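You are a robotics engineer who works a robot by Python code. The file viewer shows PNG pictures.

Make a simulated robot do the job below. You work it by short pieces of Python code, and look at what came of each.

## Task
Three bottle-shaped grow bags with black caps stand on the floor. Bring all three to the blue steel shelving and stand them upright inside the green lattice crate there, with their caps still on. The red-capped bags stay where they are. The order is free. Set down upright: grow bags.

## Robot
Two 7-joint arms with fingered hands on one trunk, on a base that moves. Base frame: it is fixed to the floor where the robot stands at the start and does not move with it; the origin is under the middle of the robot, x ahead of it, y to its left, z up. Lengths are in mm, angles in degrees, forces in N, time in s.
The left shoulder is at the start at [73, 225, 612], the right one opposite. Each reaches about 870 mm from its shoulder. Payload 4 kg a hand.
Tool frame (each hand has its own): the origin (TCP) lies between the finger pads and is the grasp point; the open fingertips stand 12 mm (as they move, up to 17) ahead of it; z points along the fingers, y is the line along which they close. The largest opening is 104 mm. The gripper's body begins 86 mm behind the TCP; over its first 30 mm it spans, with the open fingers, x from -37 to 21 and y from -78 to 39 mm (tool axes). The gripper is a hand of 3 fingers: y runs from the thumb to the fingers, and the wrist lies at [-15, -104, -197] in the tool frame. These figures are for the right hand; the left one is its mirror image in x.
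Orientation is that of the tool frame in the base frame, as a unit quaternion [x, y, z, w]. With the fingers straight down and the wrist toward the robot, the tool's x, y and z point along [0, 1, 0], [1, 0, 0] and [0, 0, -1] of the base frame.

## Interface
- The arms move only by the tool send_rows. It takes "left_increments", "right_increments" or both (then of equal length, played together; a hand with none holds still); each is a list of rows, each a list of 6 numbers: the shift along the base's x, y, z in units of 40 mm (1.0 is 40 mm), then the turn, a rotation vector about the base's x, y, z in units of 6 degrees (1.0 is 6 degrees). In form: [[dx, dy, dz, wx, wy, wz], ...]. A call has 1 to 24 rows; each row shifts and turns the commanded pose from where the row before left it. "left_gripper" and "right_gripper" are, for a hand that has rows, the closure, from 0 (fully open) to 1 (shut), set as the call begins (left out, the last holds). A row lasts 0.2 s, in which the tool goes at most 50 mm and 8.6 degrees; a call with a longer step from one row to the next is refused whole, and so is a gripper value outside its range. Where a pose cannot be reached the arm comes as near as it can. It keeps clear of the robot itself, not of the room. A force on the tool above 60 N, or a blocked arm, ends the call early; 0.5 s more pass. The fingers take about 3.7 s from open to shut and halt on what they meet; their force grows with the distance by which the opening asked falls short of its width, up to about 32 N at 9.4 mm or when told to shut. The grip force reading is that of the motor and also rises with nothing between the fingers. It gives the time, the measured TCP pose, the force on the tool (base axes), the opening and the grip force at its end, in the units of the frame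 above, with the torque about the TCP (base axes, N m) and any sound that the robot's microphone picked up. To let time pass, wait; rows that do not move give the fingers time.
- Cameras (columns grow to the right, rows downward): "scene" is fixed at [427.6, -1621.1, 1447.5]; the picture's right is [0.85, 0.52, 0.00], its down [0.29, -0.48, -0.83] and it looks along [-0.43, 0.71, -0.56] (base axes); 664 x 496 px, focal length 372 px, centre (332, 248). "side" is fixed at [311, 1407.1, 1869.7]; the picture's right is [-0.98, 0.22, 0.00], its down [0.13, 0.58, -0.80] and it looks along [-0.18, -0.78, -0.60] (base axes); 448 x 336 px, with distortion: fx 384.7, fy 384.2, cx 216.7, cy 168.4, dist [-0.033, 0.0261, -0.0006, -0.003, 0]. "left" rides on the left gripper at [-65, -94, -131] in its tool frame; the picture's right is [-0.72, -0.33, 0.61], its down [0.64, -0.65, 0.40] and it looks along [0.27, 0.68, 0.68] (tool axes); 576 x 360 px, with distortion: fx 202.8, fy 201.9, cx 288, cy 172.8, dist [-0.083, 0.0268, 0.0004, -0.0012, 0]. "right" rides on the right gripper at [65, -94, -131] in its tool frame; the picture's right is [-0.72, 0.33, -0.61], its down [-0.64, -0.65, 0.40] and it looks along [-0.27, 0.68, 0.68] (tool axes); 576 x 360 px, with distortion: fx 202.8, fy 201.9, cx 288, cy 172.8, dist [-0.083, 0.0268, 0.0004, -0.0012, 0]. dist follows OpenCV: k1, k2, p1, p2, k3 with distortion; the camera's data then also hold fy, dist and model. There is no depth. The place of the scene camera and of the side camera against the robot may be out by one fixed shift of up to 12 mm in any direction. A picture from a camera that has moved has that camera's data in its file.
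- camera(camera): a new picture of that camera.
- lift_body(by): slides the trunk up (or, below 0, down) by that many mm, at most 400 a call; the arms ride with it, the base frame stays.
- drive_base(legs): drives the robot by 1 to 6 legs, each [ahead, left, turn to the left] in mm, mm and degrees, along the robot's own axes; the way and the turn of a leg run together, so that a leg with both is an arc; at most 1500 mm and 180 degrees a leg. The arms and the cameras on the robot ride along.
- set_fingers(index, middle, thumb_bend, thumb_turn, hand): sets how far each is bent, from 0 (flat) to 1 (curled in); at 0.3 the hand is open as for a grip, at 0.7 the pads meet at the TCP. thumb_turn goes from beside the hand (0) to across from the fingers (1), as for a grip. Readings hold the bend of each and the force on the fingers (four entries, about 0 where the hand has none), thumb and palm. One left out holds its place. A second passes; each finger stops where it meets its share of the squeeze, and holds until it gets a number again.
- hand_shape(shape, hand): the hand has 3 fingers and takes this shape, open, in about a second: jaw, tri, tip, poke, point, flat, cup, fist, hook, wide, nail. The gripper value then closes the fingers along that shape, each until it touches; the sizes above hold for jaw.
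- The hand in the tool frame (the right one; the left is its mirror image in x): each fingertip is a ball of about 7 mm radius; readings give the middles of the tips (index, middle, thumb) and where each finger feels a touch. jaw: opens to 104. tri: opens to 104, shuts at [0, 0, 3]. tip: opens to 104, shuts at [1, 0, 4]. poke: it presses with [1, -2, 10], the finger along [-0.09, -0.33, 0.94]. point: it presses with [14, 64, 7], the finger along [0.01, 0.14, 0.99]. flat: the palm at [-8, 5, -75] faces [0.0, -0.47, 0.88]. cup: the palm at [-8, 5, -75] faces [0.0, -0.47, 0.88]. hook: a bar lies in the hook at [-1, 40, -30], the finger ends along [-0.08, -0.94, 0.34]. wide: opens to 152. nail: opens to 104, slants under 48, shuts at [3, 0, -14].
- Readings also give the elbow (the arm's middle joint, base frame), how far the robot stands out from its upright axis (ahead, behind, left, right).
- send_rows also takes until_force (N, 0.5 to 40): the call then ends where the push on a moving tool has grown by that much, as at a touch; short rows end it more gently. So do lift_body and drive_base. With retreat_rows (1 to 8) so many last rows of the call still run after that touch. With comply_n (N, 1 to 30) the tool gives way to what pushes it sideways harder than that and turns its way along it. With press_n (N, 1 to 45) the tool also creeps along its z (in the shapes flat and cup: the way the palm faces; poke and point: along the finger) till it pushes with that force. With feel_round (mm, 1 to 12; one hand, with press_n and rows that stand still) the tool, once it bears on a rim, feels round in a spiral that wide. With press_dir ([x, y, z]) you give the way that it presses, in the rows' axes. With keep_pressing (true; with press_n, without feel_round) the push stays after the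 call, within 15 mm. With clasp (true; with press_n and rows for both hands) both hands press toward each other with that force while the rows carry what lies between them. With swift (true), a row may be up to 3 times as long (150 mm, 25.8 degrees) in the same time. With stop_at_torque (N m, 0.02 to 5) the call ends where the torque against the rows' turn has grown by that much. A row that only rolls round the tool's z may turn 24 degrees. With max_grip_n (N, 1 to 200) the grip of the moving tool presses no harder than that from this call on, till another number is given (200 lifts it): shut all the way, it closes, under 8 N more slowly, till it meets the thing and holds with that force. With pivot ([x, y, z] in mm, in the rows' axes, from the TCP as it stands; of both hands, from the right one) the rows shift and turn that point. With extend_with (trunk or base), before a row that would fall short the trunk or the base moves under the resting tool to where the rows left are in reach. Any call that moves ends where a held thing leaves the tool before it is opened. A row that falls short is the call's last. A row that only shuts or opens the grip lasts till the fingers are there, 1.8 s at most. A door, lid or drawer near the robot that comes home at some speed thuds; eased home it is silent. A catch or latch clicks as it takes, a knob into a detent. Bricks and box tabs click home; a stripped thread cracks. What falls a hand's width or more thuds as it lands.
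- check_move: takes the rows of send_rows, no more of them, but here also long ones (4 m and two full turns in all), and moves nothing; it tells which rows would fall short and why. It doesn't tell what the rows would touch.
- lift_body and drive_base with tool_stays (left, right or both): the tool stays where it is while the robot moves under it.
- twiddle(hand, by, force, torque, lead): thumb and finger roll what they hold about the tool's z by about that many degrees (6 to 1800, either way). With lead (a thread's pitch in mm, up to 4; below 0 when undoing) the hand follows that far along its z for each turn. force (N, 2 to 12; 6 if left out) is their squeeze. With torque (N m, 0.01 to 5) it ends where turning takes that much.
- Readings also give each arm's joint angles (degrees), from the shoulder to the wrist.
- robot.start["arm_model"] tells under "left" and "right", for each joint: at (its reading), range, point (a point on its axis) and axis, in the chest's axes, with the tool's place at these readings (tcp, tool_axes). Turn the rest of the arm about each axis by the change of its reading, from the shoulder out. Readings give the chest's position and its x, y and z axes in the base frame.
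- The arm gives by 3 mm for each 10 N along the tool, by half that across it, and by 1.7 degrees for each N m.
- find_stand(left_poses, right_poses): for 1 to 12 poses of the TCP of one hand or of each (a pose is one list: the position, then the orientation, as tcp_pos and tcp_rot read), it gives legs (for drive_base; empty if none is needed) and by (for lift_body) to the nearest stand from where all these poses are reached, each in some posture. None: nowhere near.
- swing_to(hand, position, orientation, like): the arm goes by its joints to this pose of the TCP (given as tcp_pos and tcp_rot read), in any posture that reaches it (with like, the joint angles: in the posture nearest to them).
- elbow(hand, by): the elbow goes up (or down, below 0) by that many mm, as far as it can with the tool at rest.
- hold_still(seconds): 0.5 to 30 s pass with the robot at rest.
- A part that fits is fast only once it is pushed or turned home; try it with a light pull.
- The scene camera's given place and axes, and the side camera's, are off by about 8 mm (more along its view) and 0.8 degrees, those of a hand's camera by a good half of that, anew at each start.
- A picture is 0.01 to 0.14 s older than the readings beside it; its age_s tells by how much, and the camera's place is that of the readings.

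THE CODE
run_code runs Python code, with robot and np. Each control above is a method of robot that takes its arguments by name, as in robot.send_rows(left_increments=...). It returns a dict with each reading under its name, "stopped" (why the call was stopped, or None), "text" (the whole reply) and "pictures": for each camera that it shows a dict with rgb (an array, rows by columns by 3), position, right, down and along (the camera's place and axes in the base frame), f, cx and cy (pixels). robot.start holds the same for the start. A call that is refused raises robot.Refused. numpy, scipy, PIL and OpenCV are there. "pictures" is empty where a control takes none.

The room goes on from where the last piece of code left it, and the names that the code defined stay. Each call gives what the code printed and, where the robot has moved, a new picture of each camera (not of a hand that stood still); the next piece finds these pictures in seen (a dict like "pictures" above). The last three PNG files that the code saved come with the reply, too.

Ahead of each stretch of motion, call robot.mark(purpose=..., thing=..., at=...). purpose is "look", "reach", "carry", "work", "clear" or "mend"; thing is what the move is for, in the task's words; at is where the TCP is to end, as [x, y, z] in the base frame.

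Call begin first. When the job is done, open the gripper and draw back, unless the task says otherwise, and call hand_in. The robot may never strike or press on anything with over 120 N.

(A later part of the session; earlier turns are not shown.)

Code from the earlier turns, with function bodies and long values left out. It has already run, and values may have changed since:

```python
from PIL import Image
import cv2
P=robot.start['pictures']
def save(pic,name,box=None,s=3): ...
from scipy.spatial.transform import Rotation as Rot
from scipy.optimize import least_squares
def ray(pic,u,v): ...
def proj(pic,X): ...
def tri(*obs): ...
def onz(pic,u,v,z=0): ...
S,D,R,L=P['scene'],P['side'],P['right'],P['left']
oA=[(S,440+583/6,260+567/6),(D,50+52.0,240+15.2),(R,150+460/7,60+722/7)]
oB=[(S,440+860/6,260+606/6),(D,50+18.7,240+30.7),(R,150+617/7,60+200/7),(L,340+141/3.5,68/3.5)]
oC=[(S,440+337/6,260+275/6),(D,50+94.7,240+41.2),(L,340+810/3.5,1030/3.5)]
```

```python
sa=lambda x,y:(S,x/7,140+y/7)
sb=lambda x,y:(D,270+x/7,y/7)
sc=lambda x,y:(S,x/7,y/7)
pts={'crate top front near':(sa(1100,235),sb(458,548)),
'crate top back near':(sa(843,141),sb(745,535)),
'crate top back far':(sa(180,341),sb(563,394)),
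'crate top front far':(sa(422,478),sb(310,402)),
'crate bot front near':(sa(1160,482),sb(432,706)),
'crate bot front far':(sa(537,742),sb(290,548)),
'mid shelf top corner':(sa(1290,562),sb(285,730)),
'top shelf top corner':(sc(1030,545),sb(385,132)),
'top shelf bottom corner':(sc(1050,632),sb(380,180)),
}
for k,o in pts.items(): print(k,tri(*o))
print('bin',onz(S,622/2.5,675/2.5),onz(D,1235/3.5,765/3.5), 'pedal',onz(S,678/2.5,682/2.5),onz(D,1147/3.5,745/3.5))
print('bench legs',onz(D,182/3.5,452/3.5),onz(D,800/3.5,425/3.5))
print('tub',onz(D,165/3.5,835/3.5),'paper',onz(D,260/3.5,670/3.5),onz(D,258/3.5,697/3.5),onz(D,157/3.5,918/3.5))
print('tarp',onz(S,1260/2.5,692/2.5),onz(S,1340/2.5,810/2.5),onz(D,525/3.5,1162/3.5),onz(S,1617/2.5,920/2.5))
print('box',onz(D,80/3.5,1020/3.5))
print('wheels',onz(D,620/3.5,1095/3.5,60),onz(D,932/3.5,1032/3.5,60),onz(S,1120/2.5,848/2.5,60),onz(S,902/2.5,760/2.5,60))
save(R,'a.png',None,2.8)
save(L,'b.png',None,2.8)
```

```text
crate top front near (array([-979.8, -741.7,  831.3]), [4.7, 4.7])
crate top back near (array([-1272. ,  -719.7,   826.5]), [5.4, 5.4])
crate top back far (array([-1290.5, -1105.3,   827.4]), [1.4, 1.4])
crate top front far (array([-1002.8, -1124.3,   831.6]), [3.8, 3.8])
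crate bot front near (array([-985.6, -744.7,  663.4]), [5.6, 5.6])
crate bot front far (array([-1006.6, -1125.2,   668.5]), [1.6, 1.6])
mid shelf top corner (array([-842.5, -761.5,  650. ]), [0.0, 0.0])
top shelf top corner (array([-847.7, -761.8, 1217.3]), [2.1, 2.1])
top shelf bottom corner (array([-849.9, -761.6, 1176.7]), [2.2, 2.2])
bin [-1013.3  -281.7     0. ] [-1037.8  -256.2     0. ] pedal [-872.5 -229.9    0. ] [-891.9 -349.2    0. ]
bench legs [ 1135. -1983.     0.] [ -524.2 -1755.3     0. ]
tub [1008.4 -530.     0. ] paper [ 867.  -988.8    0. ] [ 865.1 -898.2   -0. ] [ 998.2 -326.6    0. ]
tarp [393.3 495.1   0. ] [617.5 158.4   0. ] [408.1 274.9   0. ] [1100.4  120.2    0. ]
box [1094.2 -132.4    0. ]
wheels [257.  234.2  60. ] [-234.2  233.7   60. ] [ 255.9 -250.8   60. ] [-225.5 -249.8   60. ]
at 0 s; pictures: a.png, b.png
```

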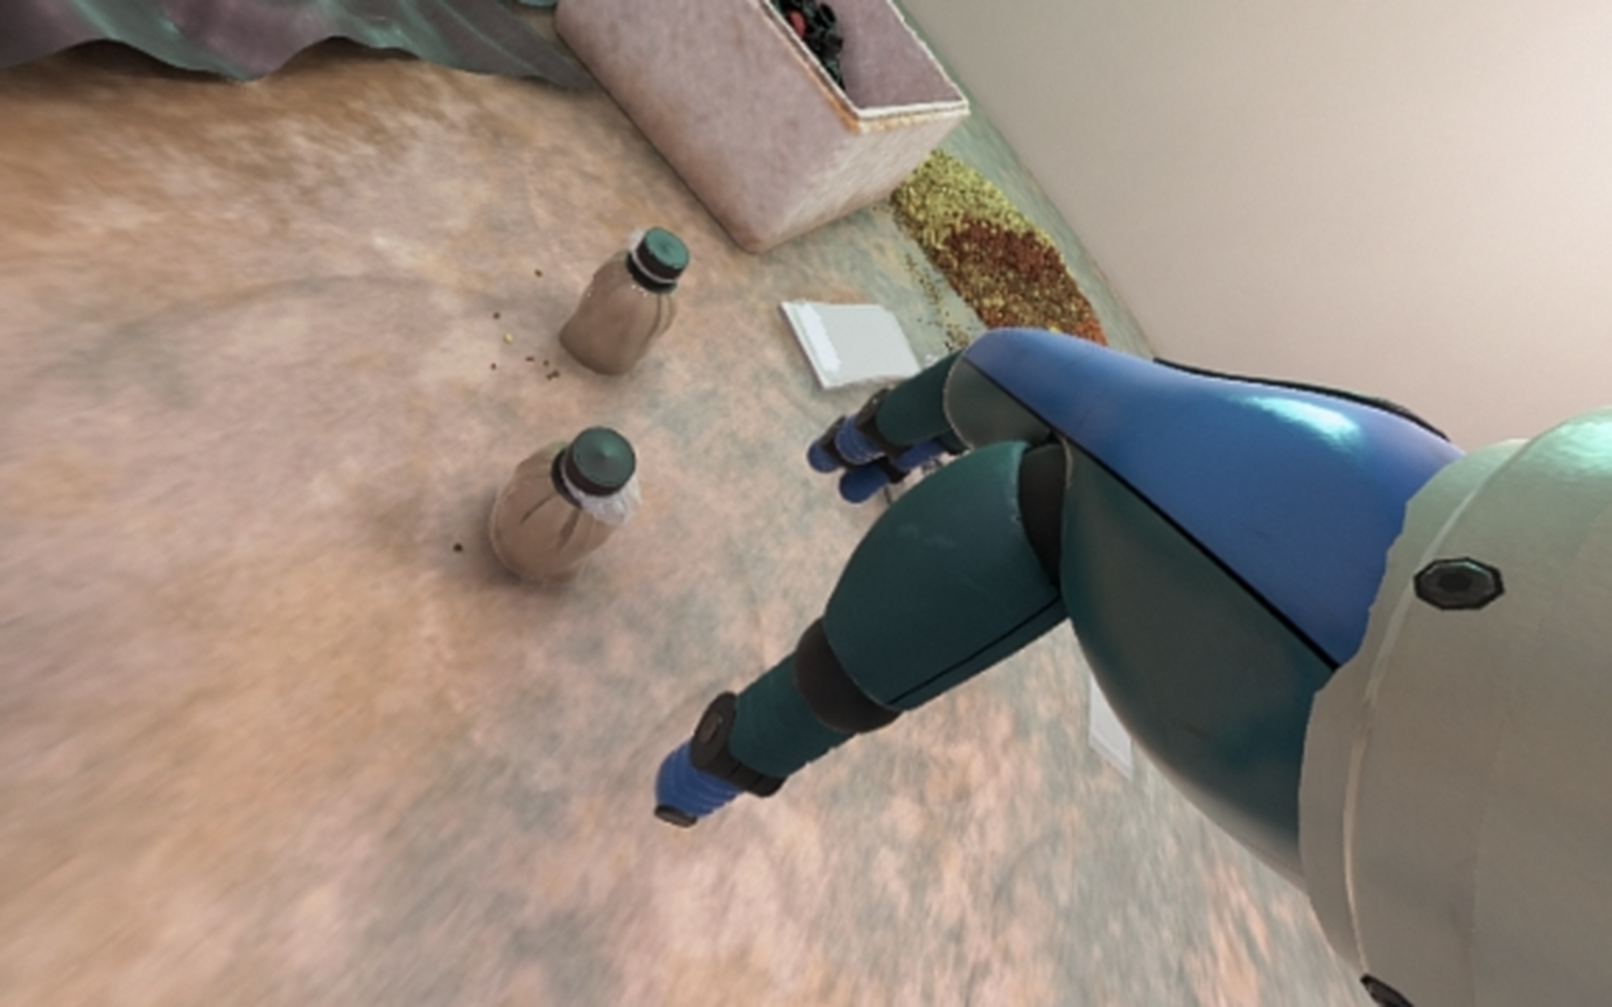

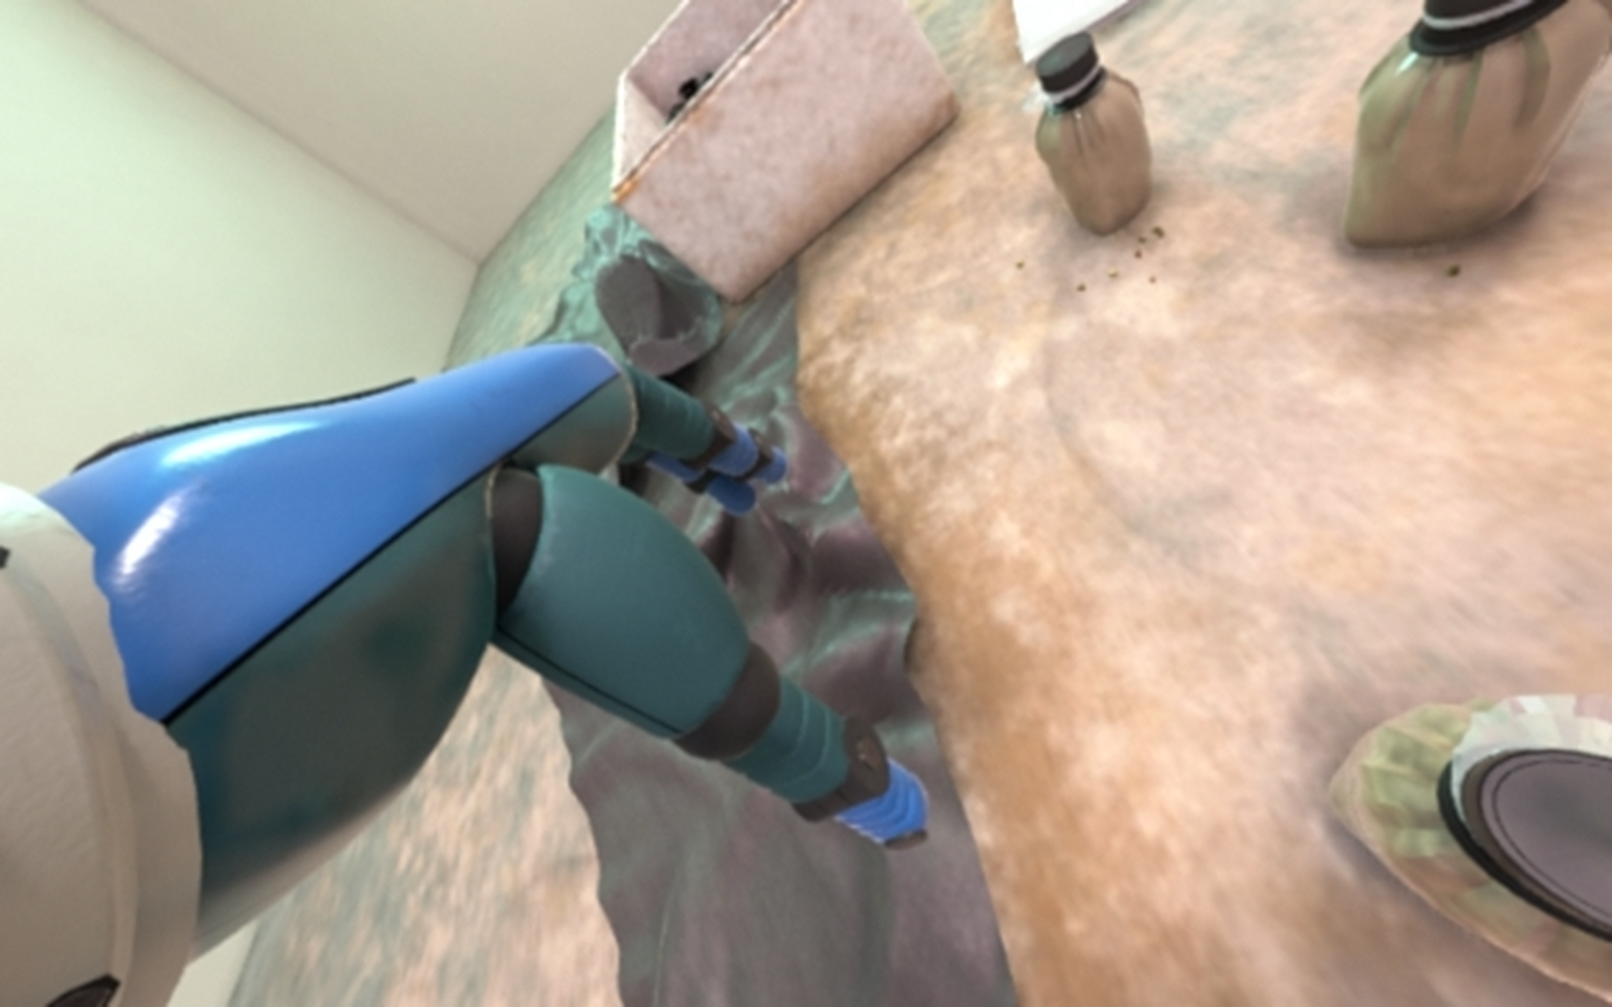

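```python
from PIL import ImageDraw
st=robot.start
def tips(r,h):
    Rm=Rot.from_quat(r[h+'_tcp_rot']).as_matrix()
    return np.array(r[h+'_tcp_pos'])+np.array(r[h+'_fingertips'])@Rm.T
def crop(pic,box,s,pts=None,lines=None,grid=None):
    im=Image.fromarray(pic['rgb']).crop(box); im=im.resize((int(im.width*s),int(im.height*s)),Image.BICUBIC)
    d=ImageDraw.Draw(im)
    if grid:
        for x in range(-(-box[0]//grid)*grid,box[2],grid):
            d.line([((x-box[0])*s,0),((x-box[0])*s,8)],fill='yellow'); d.text(((x-box[0])*s+2,8),str(x),fill='yellow')
        for y in range(-(-box[1]//grid)*grid,box[3],grid):
            d.line([(0,(y-box[1])*s),(8,(y-box[1])*s)],fill='yellow'); d.text((10,(y-box[1])*s-5),str(y),fill='yellow')
    if pts is not None:
        for u,v in proj(pic,pts):
            x,y=(u-box[0])*s,(v-box[1])*s; d.ellipse([x-2.5,y-2.5,x+2.5,y+2.5],fill='red')
    for ln in lines or []:
        q=(proj(pic,ln)-box[:2])*s; d.line([tuple(p) for p in q],fill='yellow')
    return im
def sheet(ims,name,cols=2):
    w=max(i.width for i in ims);h=max(i.height for i in ims);rows=-(-len(ims)//cols)
    o=Image.new('RGB',(w*cols,h*rows))
    for k,i in enumerate(ims): o.paste(i,((k%cols)*w,(k//cols)*h))
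    o.save(name)
T=np.vstack([tips(st,'left'),tips(st,'right')])
for n,p in P.items(): print(n,proj(p,T))
sheet([crop(S,(500,305,550,345),14,T),crop(S,(505,260,555,300),14,T),crop(D,(92,198,142,238),14,T),crop(D,(95,265,145,305),14,T)],'a.png')
sheet([crop(R,(275,140,335,190),11,T[3:]),crop(R,(220,255,280,305),11,T[3:]),crop(L,(235,145,295,195),11,T[:3]),crop(L,(290,262,350,312),11,T[:3])],'b.png')
cr_R=[(192.4,97.6),(177.4,112.9),(181.6,120.9),(176.3,130.9),(189.3,128.3),(195.3,129.7),(198.3,133.9),(163.6,195.7)]
cr_L=[(364.6,94.6),(386.3,102.9),(397.7,98),(411.7,100.3),(406.6,90.9),(408,85.7),(413.7,82.9),(519.4,96.9)]
CR=[]
for a,b in zip(cr_R,cr_L):
    X,e=tri((R,*a),(L,*b));CR.append(onz(R,*a,2));print(X,e,onz(R,*a,2),onz(L,*b,2))
sheet([crop(S,(510,345,600,395),12,CR),crop(D,(55,260,145,310),12,CR)],'c.png',1)
```

```text
scene [[540.8 286.7]
 [541.5 285. ]
 [516.5 278.4]
 [535.8 333.4]
 [535.4 336.1]
 [505.9 323.4]]
right [[  -1382.6   -1113.3]
 [  -1972.8   -1586. ]
 [-511331.4 -244565. ]
 [    298.      165.9]
 [    308.4     176. ]
 [    251.5     283.5]]
left [[ 2.8e+02  1.7e+02]
 [ 2.7e+02  1.8e+02]
 [ 3.3e+02  2.8e+02]
 [ 7.4e+03 -8.0e+03]
 [ 1.1e+04 -1.2e+04]
 [ 4.2e+14 -3.1e+14]]
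side [[109.7 292.8]
 [109.4 295.6]
 [133.4 289.3]
 [105.5 229.8]
 [105.4 227.9]
 [126.5 225.7]]
[816.  -22.2   6.1] [0.2, 0.2] [820.1 -20.5   2. ] [820.1 -23.6   2. ]
[749.6 -33.4   5.3] [0.2, 0.2] [752.4 -32.1   2. ] [752.3 -34.6   2. ]
[737.5 -54.1   7.5] [0.7, 0.7] [742.5 -52.1   2. ] [741.3 -56.4   2. ]
[708.5 -64.5   6.7] [0.5, 0.5] [712.3 -63.    2. ] [711.6 -66.6   2. ]
[736.8 -76.7   6.3] [0.4, 0.4] [740.5 -75.4   2. ] [740.  -78.7   2. ]
[744.5 -87.4   7. ] [0.2, 0.2] [748.5 -86.2   2. ] [748.6 -90.    2. ]
[741.3 -98.7   5.8] [0.5, 0.5] [744.8 -97.8   2. ] [ 744.  -100.7    2. ]
[ 578.8 -142.8    9.9] [0.8, 0.8] [ 582.4 -141.9    2. ] [ 581.3 -148.1    2. ]
at 0 s; pictures: a.png, b.png, c.png
```

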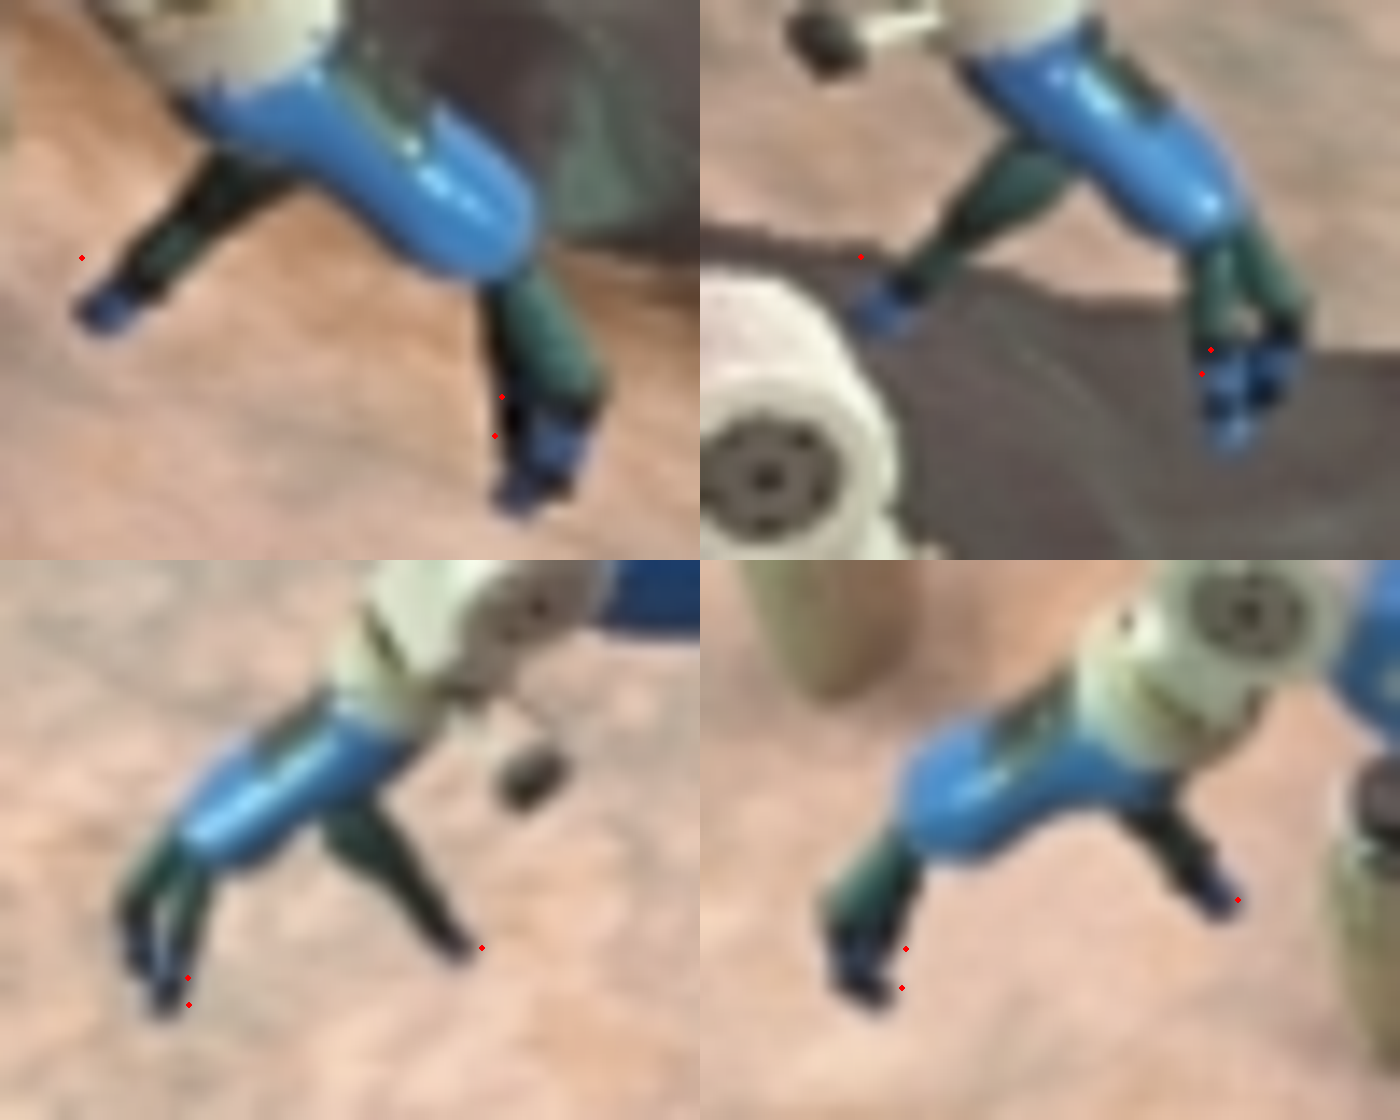

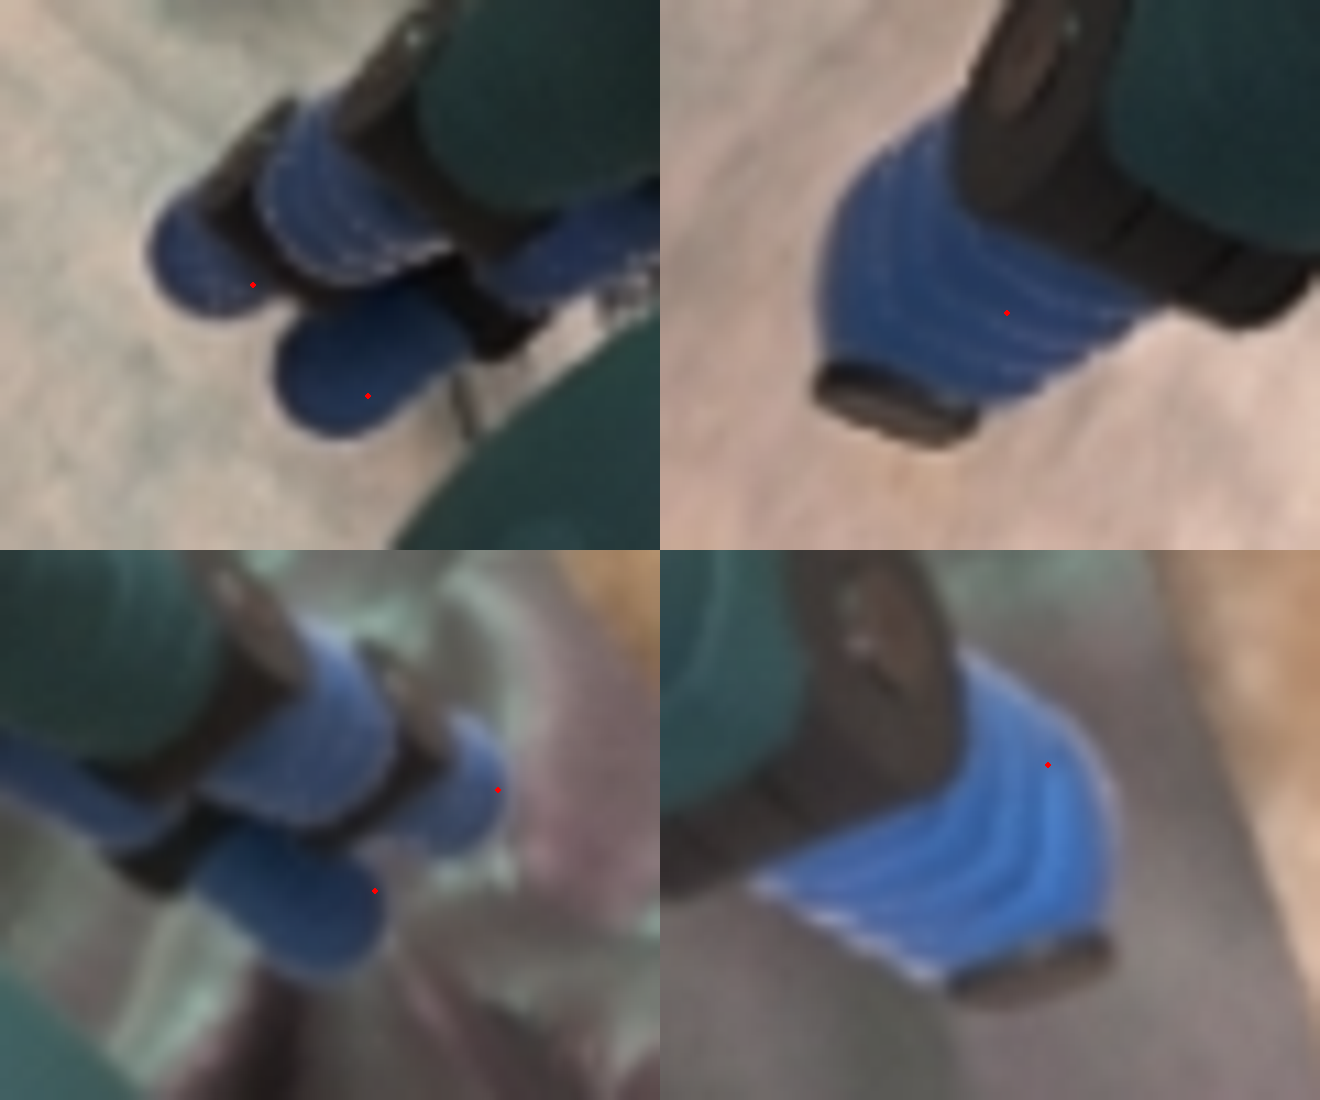

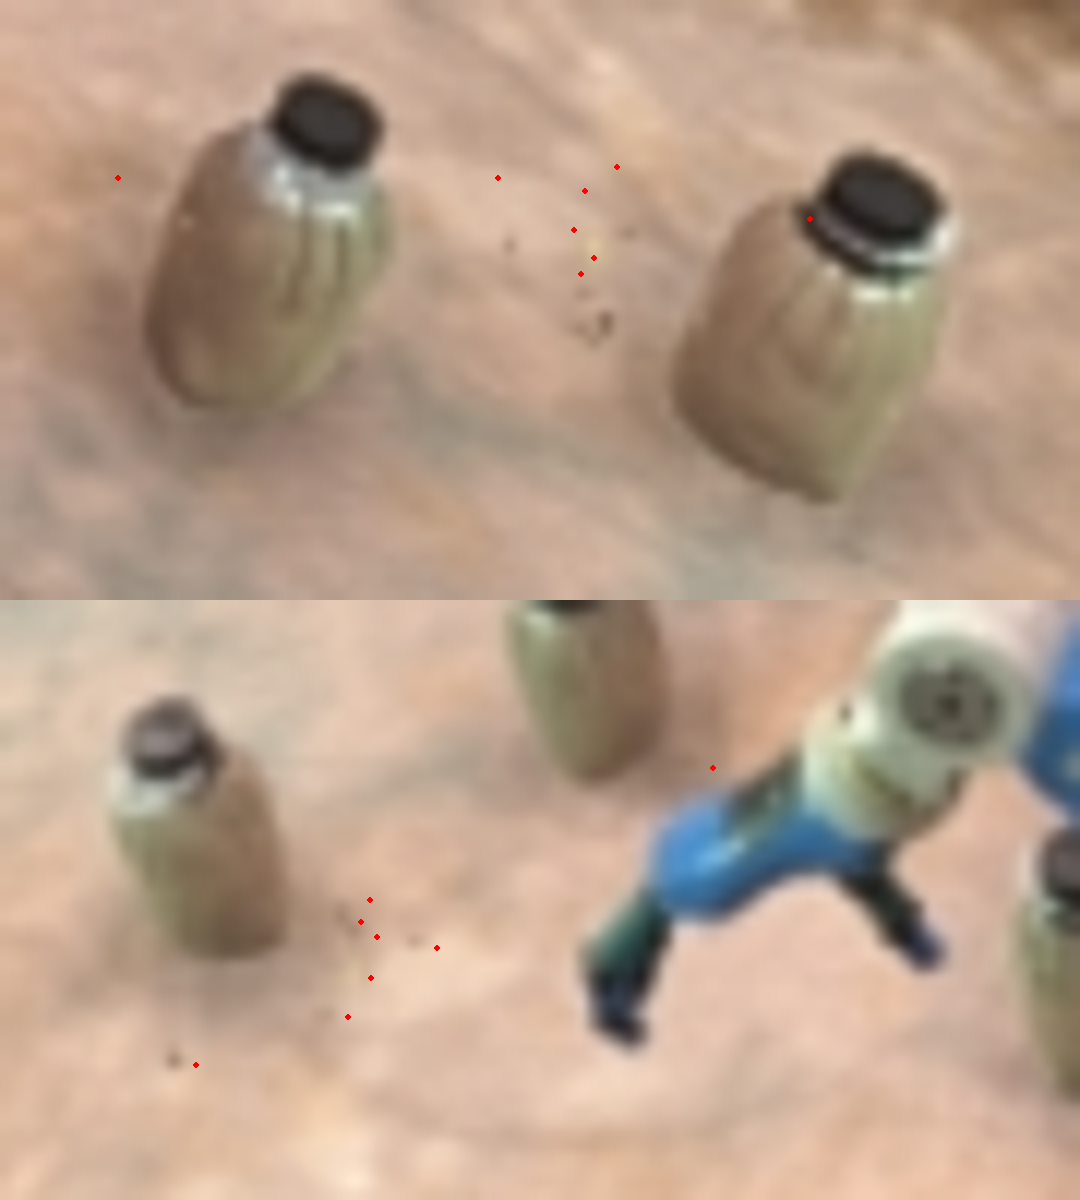

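```python
CAMS=['scene','side','right','left']
CAL={c:np.zeros(6) for c in CAMS}
def fix(pic,name,cal=None):
    c=(cal or CAL)[name]
    M=np.stack([pic['right'],pic['down'],pic['along']],1)
    M2=M@Rot.from_rotvec(np.radians(c[3:])).as_matrix()
    q=dict(pic);q['position']=np.array(pic['position'])+M@c[:3];q['right'],q['down'],q['along']=M2.T
    return q
# observations: (point name, cam name, raw pic, u, v, sigma)
OBS=[];KNOWN={};PRI={}
def ob(n,c,u,v,s=0.6,pics=None): OBS.append((n,c,(pics or P)[c],u,v,s))
for i,n in enumerate(['li','lm','lt','ri','rm','rt']): KNOWN[n]=T[i]
ob('rt','scene',507.1,327.4);ob('rm','scene',536.9,340.4);ob('lt','scene',517.9,282.4);ob('li','scene',542.7,290.7)
ob('rt','side',124.6,225.9);ob('ri','side',103.8,229.6);ob('lt','side',132.1,289.4);ob('lm','side',107.5,295.9)
ob('ri','right',294.3,163.4,1);ob('rm','right',305.7,173.9,1);ob('rt','right',244,281.5,2.5)
ob('li','left',275.5,166.8,1);ob('lm','left',264.3,177.9,1);ob('lt','left',320.5,289,2.5)
for i,(a,b) in enumerate(zip(cr_R,cr_L)):
    ob(f'c{i+1}','right',*a);ob(f'c{i+1}','left',*b);PRI[f'c{i+1}']=(2,1.5)
ob('c4','scene',552.5,365.4);ob('c3','scene',559.5,365.6);ob('c7','scene',559.8,373.2);ob('c1','side',69.6,298.3);ob('c4','side',89.6,288.3)
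nm={id(S):'scene',id(D):'side',id(R):'right',id(L):'left'}
for n,o in (('A',oA),('B',oB[:3]),('C',oC[:2])):
    for p,u,v in o: ob(n,nm[id(p)],u,v)
ob('B','left',340+140/3.5,65/3.5,1);ob('C','left',570,294,5)
for k,o in pts.items():
    for p,u,v in o: ob(k,nm[id(p)],u,v,1.0)
LEVEL=[['crate top front near','crate top back near','crate top back far','crate top front far'],['crate bot front near','crate bot front far']]
def bundle():
    names=sorted({o[0] for o in OBS}-set(KNOWN))
    X0=[tri(*[(fix(o[2],o[1]),o[3],o[4]) for o in OBS if o[0]==n])[0] for n in names]
    def un(x): return {c:x[6*i:6*i+6] for i,c in enumerate(CAMS)},{**KNOWN,**{n:x[24+3*i:27+3*i] for i,n in enumerate(names)}}
    def f(x):
        cal,X=un(x);r=[]
        for n,c,p,u,v,s in OBS: r+=list((proj(fix(p,c,cal),X[n])[0]-(u,v))/s)
        for c in CAMS: r+=list(cal[c]/([9,9,13,.6,.6,.6] if c in('scene','side') else [3,3,4,.35,.35,.35]))
        for n,(z,s) in PRI.items(): r.append((X[n][2]-z)/s)
        for g in LEVEL:
            z=np.array([X[n][2] for n in g]);r+=list((z-z.mean())/2)
        return np.array(r)
    s=least_squares(f,np.concatenate([CAL[c] for c in CAMS]+X0),loss='soft_l1')
    cal,X=un(s.x);CAL.update(cal)
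    print('rms',np.sqrt(np.mean(s.fun**2)),[(OBS[i//2][:2],round(s.fun[i],1)) for i in range(2*len(OBS)) if abs(s.fun[i])>2])
    return X
X=bundle()
with np.printoptions(precision=2): print(CAL)
for k,v in X.items(): print(k,v)
F={c:fix(P[c],c) for c in CAMS}
```

```text
rms 0.37662065762672753 []
{'scene': array([ 0.71, -2.24,  2.79,  0.34, -0.16, -0.35]), 'side': array([-0.86,  0.36,  4.27, -0.03,  0.24,  0.03]), 'right': array([ 3.63,  2.18,  1.56, -0.09, -0.05, -0.23]), 'left': array([ 4.31, -0.9 ,  4.39,  0.14,  0.01, -0.07])}
li [573.1 163.5 235.3]
lm [574.3 179.9 235.3]
lt [456.9 169.5 236.6]
ri [ 587.7 -241.5  277.1]
rm [ 588.3 -258.   276.1]
rt [ 469.5 -247.3  277.8]
A [ 621.7 -180.6  135.7]
B [ 800.2 -110.2  134.7]
C [398.3  54.8 133.3]
c1 [818.7 -25.6   1.8]
c2 [751.5 -36.8   1.7]
c3 [740.2 -57.5   2.6]
c4 [711.4 -68.2   1.7]
c5 [739.4 -80.3   1.8]
c6 [747.5 -91.2   2. ]
c7 [ 744.  -102.4    1.6]
c8 [ 581.7 -147.6    2.7]
crate bot front far [-1019.4 -1121.5   665.3]
crate bot front near [-994.5 -740.1  664.9]
crate top back far [-1302.2 -1104.6   828.1]
crate top back near [-1282.8  -717.4   828.2]
crate top front far [-1014.7 -1121.3   828.6]
crate top front near [-991.8 -737.4  829. ]
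mid shelf top corner [-853.  -756.6  652.1]
top shelf bottom corner [-860.1 -760.3 1179.1]
top shelf top corner [-857.8 -760.9 1219.8]
at 0 s; pictures: none, as the robot has not moved
```

```python
def vview(pic,C,half=(70,95),s=3.2,zs=(0,70,135),label=''):
    C=np.array(C,float);o=pic['position'];a=C-o;a/=np.linalg.norm(a)
    r=np.cross(a,[0,0,1]);r/=np.linalg.norm(r);dn=np.cross(a,r)
    W,H=int(2*half[0]*s),int(2*half[1]*s)
    uu,vv=np.meshgrid((np.arange(W)+.5)/s-half[0],(np.arange(H)+.5)/s-half[1])
    Q=C+uu.reshape(-1,1)*r+vv.reshape(-1,1)*dn
    m=(proj(pic,Q)-0.5).reshape(H,W,2).astype(np.float32)
    im=Image.fromarray(cv2.remap(pic['rgb'],m[...,0],m[...,1],cv2.INTER_CUBIC));d=ImageDraw.Draw(im)
    for z in zs:
        p=np.array([C[0],C[1],z])-o;k=np.dot(C-o,a)/np.dot(p,a);y=(np.dot(p*k,dn)+half[1])*s
        for t in range(-50,51,10):
            x=(t*k+half[0])*s;d.line([(x,y-(6 if t==0 else 3)),(x,y+(6 if t==0 else 3))],fill='yellow' if t%20 else 'red')
    d.text((3,3),f"{label} az {np.degrees(np.arctan2(a[1],a[0])):.0f} el {np.degrees(np.arcsin(-a[2])):.0f}",fill='blue')
    return im
def topview(pic,C,z,half=80,s=3,label=''):
    W=int(2*half*s)
    uu,vv=np.meshgrid((np.arange(W)+.5)/s-half,(np.arange(W)+.5)/s-half)
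    Q=np.stack([C[0]-vv.ravel(),C[1]-uu.ravel(),np.full(W*W,z)],1)
    m=(proj(pic,Q)-0.5).reshape(W,W,2).astype(np.float32)
    im=Image.fromarray(cv2.remap(pic['rgb'],m[...,0],m[...,1],cv2.INTER_CUBIC));d=ImageDraw.Draw(im)
    for i in range(-60,61,20):
        for j in range(-60,61,20):
            x,y=(half+i)*s,(half+j)*s;d.ellipse([x-1.5,y-1.5,x+1.5,y+1.5],fill='red' if i==j==0 else 'yellow')
    d.text((3,3),label,fill='blue')
    return im
for n,fn in zip('ABC',('a.png','b.png','c.png')):
    cs=[c for c in CAMS if not(n=='C' and c=='right')]
    sheet([vview(F[c],[X[n][0],X[n][1],70],label=n+' '+c) for c in cs]+[topview(F[c],X[n],5,75,label=c) for c in cs],fn,len(cs))
```

```text
at 0 s; pictures: a.png, b.png, c.png
```

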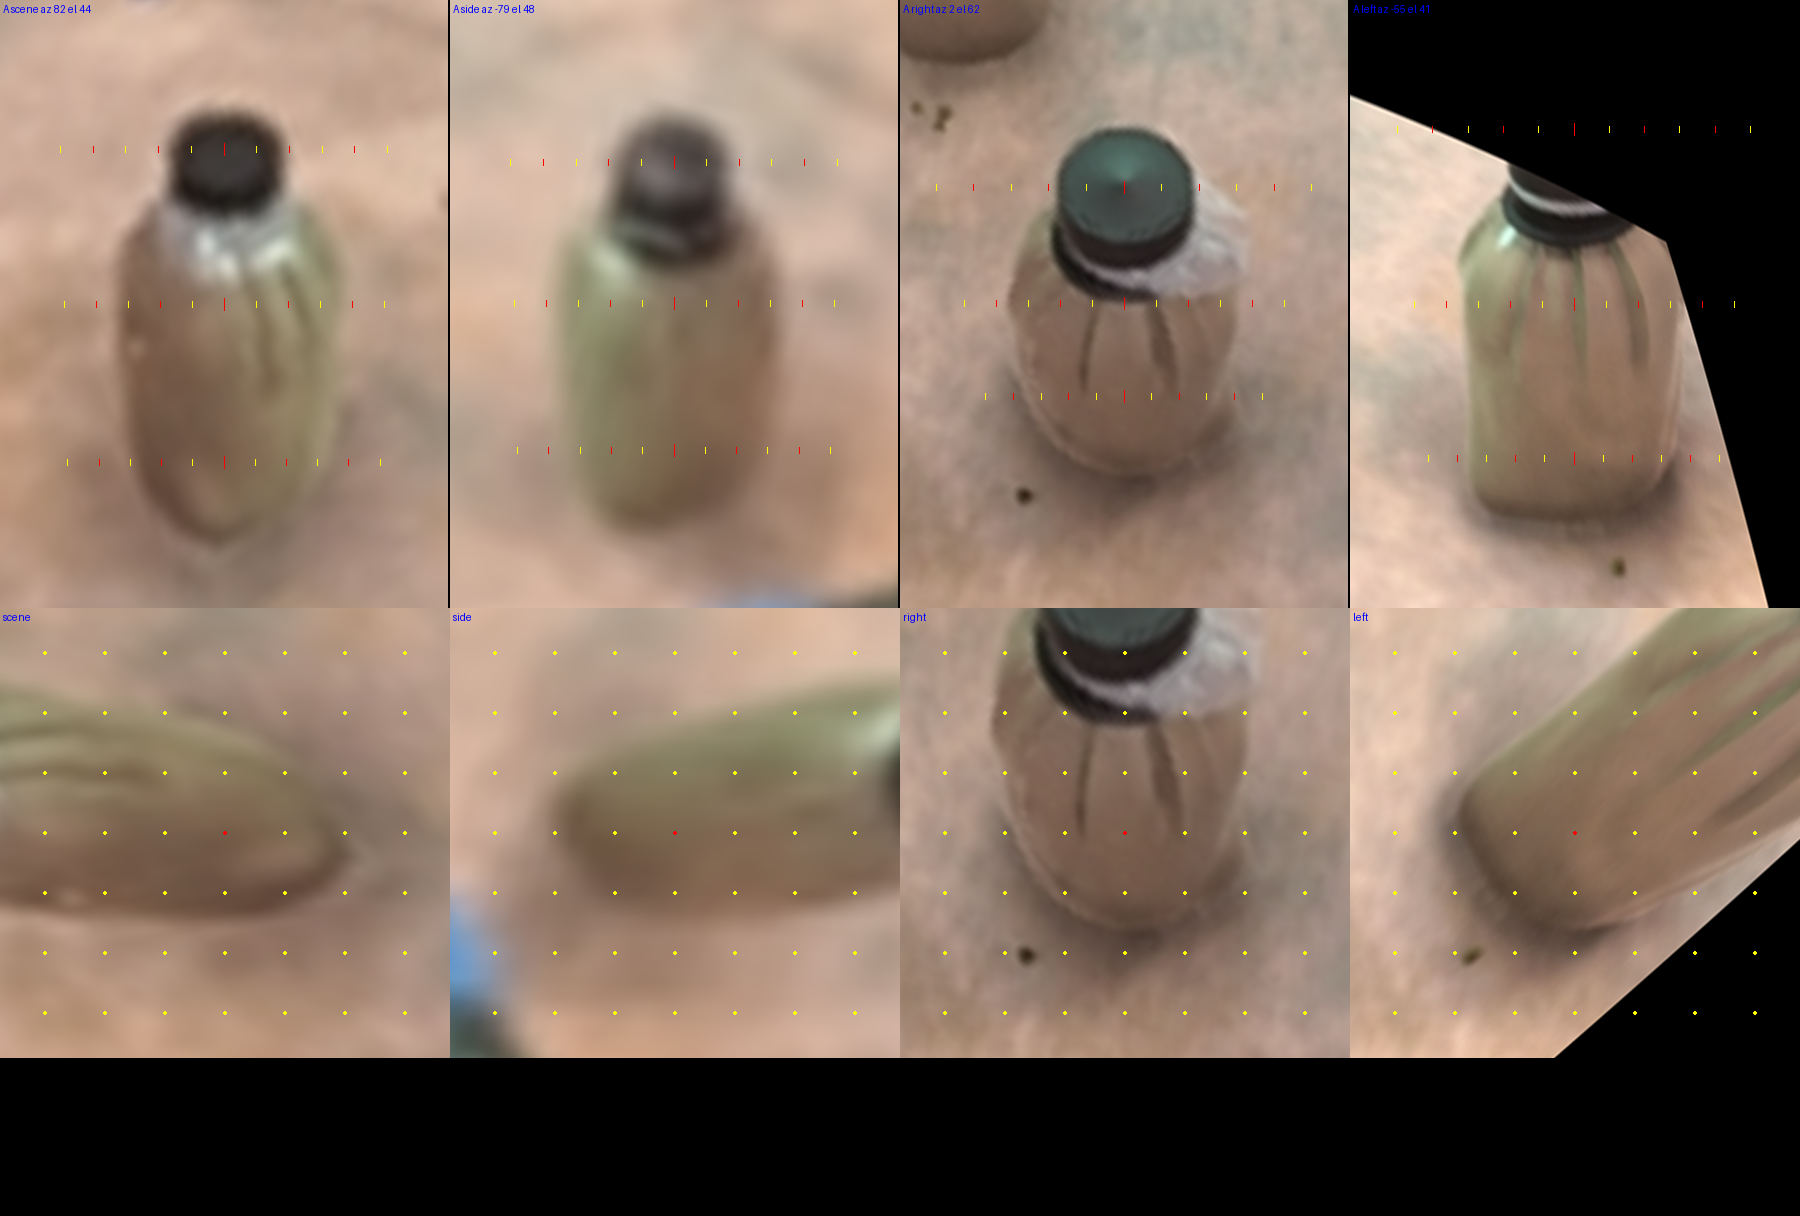

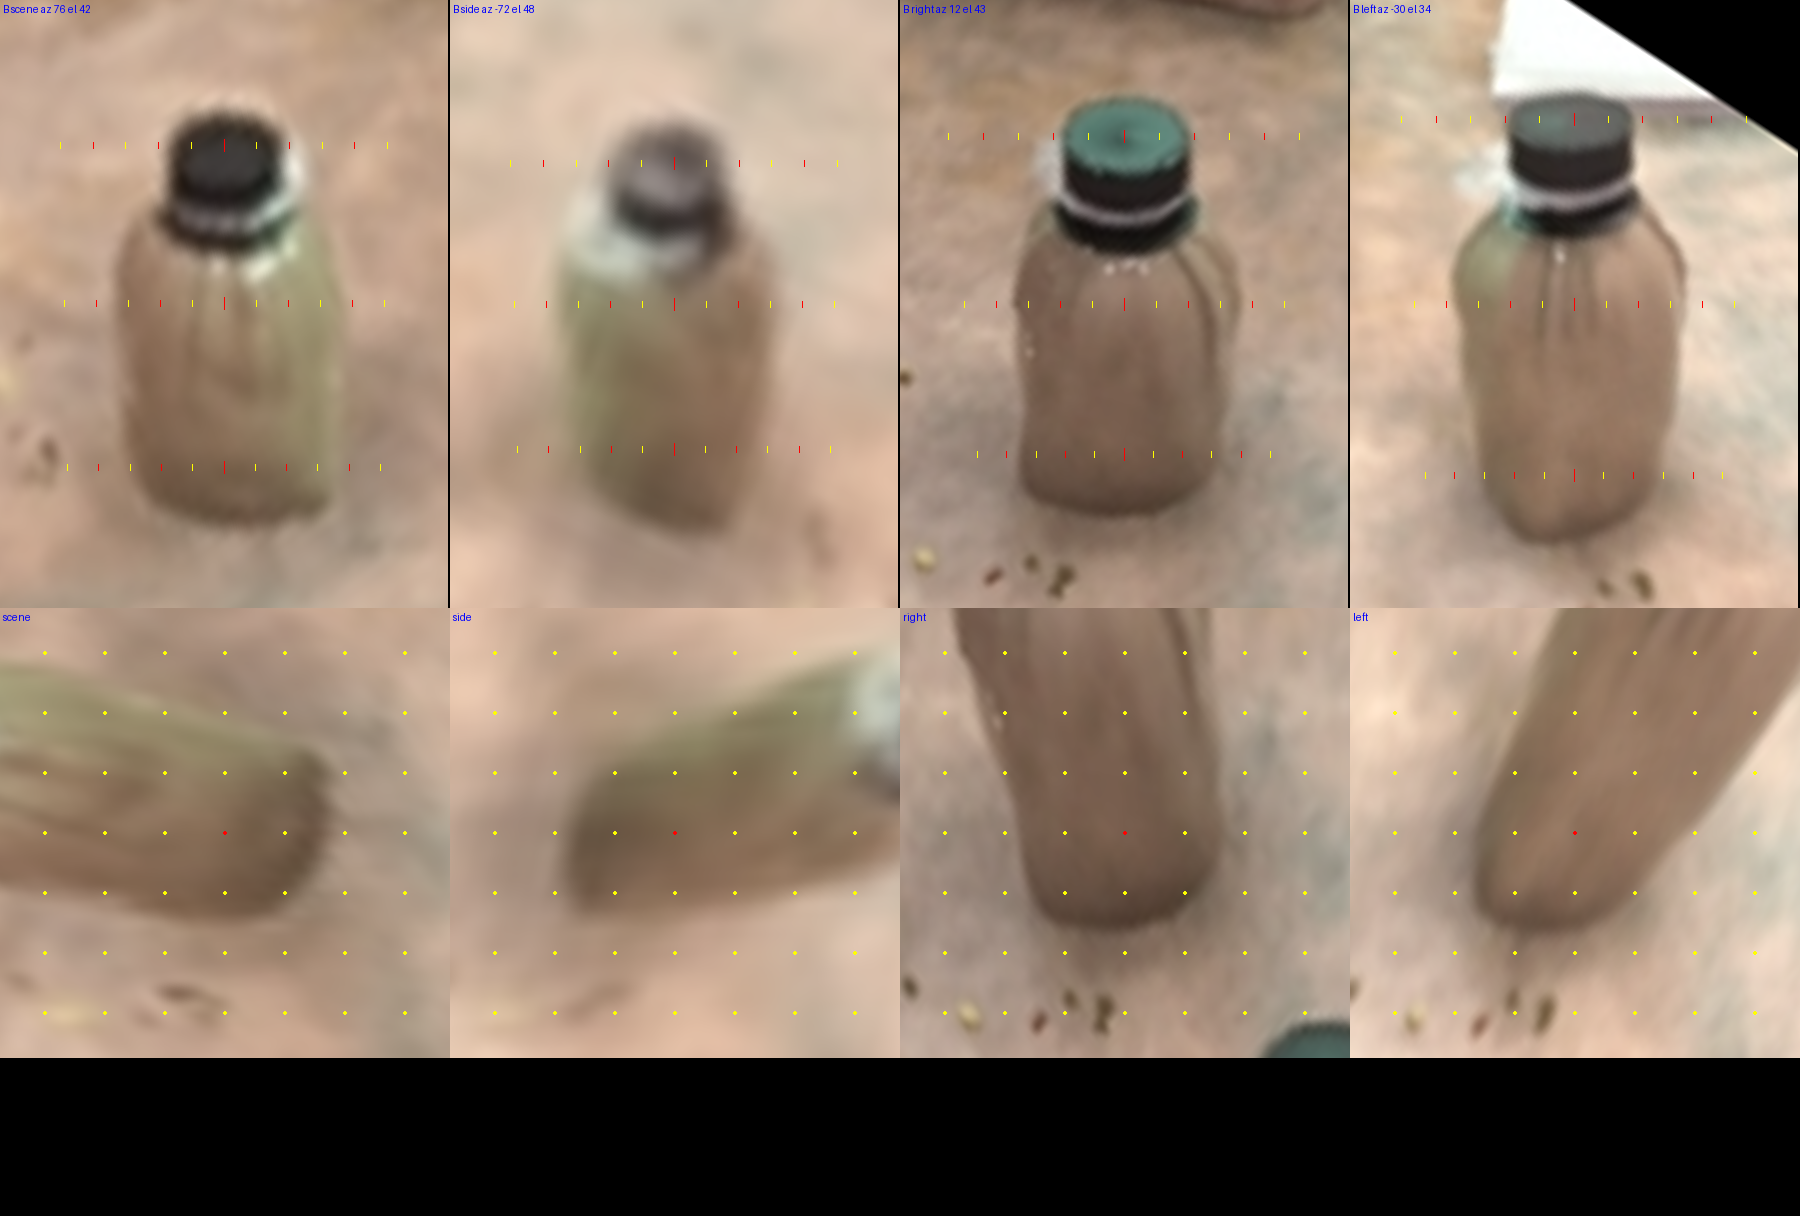

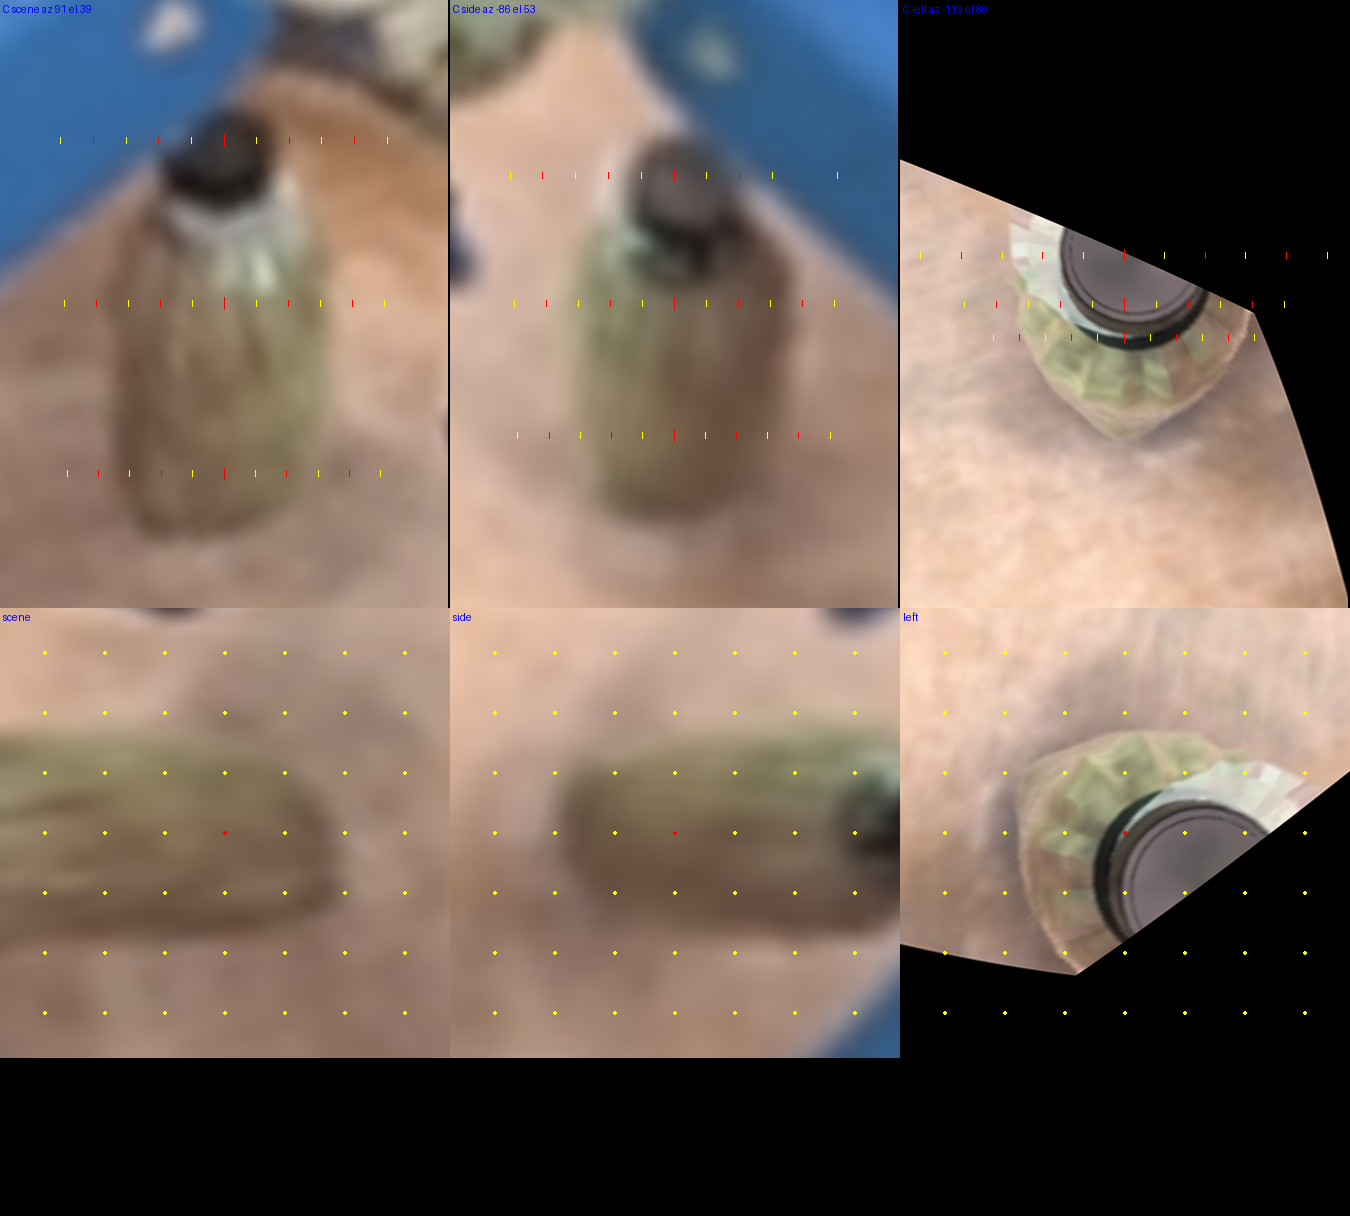

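```python
from scipy.interpolate import BSpline
R0=Rot.from_matrix(np.array([[0,1,0],[1,0,0],[0,0,-1.]]).T)
def ori(yaw,tilt=0): return Rot.from_euler('z',yaw,degrees=True)*Rot.from_euler('y',-tilt,degrees=True)*R0
def pose(r,h): return np.array(r[h+'_tcp_pos'],float),Rot.from_quat(r[h+'_tcp_rot'])
def curve(ctrl,n,ease=(0.2,0.35)):
    """smooth B-spline through control poses, n poses after the first"""
    Rr=ctrl[0][1]
    C=np.array([np.r_[p,(q*Rr.inv()).as_rotvec()] for p,q in ctrl]);k=min(2,len(C)-1)
    t=np.r_[[0]*k,np.linspace(0,1,len(C)-k+1),[1]*k];u=np.linspace(0,1,600);Y=BSpline(t,C,k)(u)
    d=np.diff(Y,axis=0);s=np.r_[0,np.cumsum(np.hypot(np.linalg.norm(d[:,:3],axis=1),250*np.linalg.norm(d[:,3:],axis=1))+1e-9)]
    tt=(np.arange(n)+.5)/n;v=np.minimum(1,np.minimum(0.2+0.8*tt/ease[0],0.15+0.85*(1-tt)/ease[1]));w=np.cumsum(v)/v.sum()
    Z=np.stack([np.interp(w*s[-1],s,Y[:,i]) for i in range(6)],1)
    return [ctrl[0]]+[(z[:3],Rot.from_rotvec(z[3:])*Rr) for z in Z]
def rows(ps):
    return [[float(x) for x in np.r_[(np.array(b[0])-a[0])/40,np.degrees((b[1]*a[1].inv()).as_rotvec())/6]] for a,b in zip(ps,ps[1:])]
def peak(rw):
    a=np.array(rw);return round(np.linalg.norm(a[:,:3],axis=1).max()*40,1),round(np.linalg.norm(a[:,3:],axis=1).max()*6,1)
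def show(r,hs=('left','right')):
    print('t',r['t'],'stopped',r['stopped'],'base',r['robot x, y, heading'],'chest',r['chest position'],'out',r['stands out'])
    for h in hs: print(h,{k[len(h)+1:]:(v.tolist() if hasattr(v,'tolist') else v) for k,v in r.items() if k.startswith(h+'_')})
    ex=[l for l in r['text'].split('\n') if not l.startswith(('left_','right_','t:','trunk travel','robot x','stands out','chest'))]
    print(ex)
V=lambda *a:np.array(a,float)
gA=V(623,-180,77);gC=V(395.5,54,77);gB=V(801,-110,77)
pl=curve([pose(st,'left'),(gC+[0,0,130],ori(-30)),(gC+[0,0,70],ori(-30)),(gC,ori(-30))],14)
pr=curve([pose(st,'right'),(gA+[0,0,140],ori(0)),(gA+[0,0,70],ori(0)),(gA,ori(0))],14)
for a,b in zip(pl,pr): print(a[0]-gC,b[0]-gA)
print(peak(rows(pl)),peak(rows(pr)))
c=robot.check_move(left_increments=rows(pl),right_increments=rows(pr));print(c)
```

```text
[119.6 115.2 161.3] [-94.1 -67.2 203. ]
[113.8 109.6 159.8] [-88.2 -63.  199. ]
[103.2  99.4 156.9] [-77.4 -55.3 191.6]
[ 87.9  84.6 152.4] [-62.  -44.3 180.3]
[ 71.1  68.5 147. ] [-45.5 -32.5 167.2]
[ 54.4  52.4 141.1] [-29.6 -21.1 153.1]
[ 37.8  36.4 134.2] [-14.8 -10.6 137.2]
[ 21.5  20.7 125.7] [ -2.9  -2.1 118.1]
[  6.    5.7 113.5] [ 0.   0.  94.6]
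[ 0.   0.  87.7] [ 0.   0.  70.4]
[ 0.   0.  59.7] [ 0.  0. 48.]
[ 0.  0. 37.] [ 0.   0.  29.7]
[ 0.   0.  19.4] [ 0.   0.  15.6]
[0.  0.  7.1] [0.  0.  5.7]
[0. 0. 0.] [0. 0. 0.]
(np.float64(28.0), np.float64(4.2)) (np.float64(24.1), np.float64(0.0))
{'stopped': None, 'text': 'every row is in reach\nleft fingertips at the last pose, as now bent (base frame): [[442.0, 20.0, 77.0], [452.0, 34.0, 76.0], [344.0, 83.0, 78.0]]\nright fingertips at the last pose, as now bent (base frame): [[681.0, -175.0, 76.0], [682.0, -192.0, 75.0], [564.0, -181.0, 77.0]]', 'every row is in reach': '', 'left fingertips at the last pose, as now bent (base frame)': [[442.0, 20.0, 77.0], [452.0, 34.0, 76.0], [344.0, 83.0, 78.0]], 'right fingertips at the last pose, as now bent (base frame)': [[681.0, -175.0, 76.0], [682.0, -192.0, 75.0], [564.0, -181.0, 77.0]], 'pictures': {}}
at 0 s; pictures: scene, side
```

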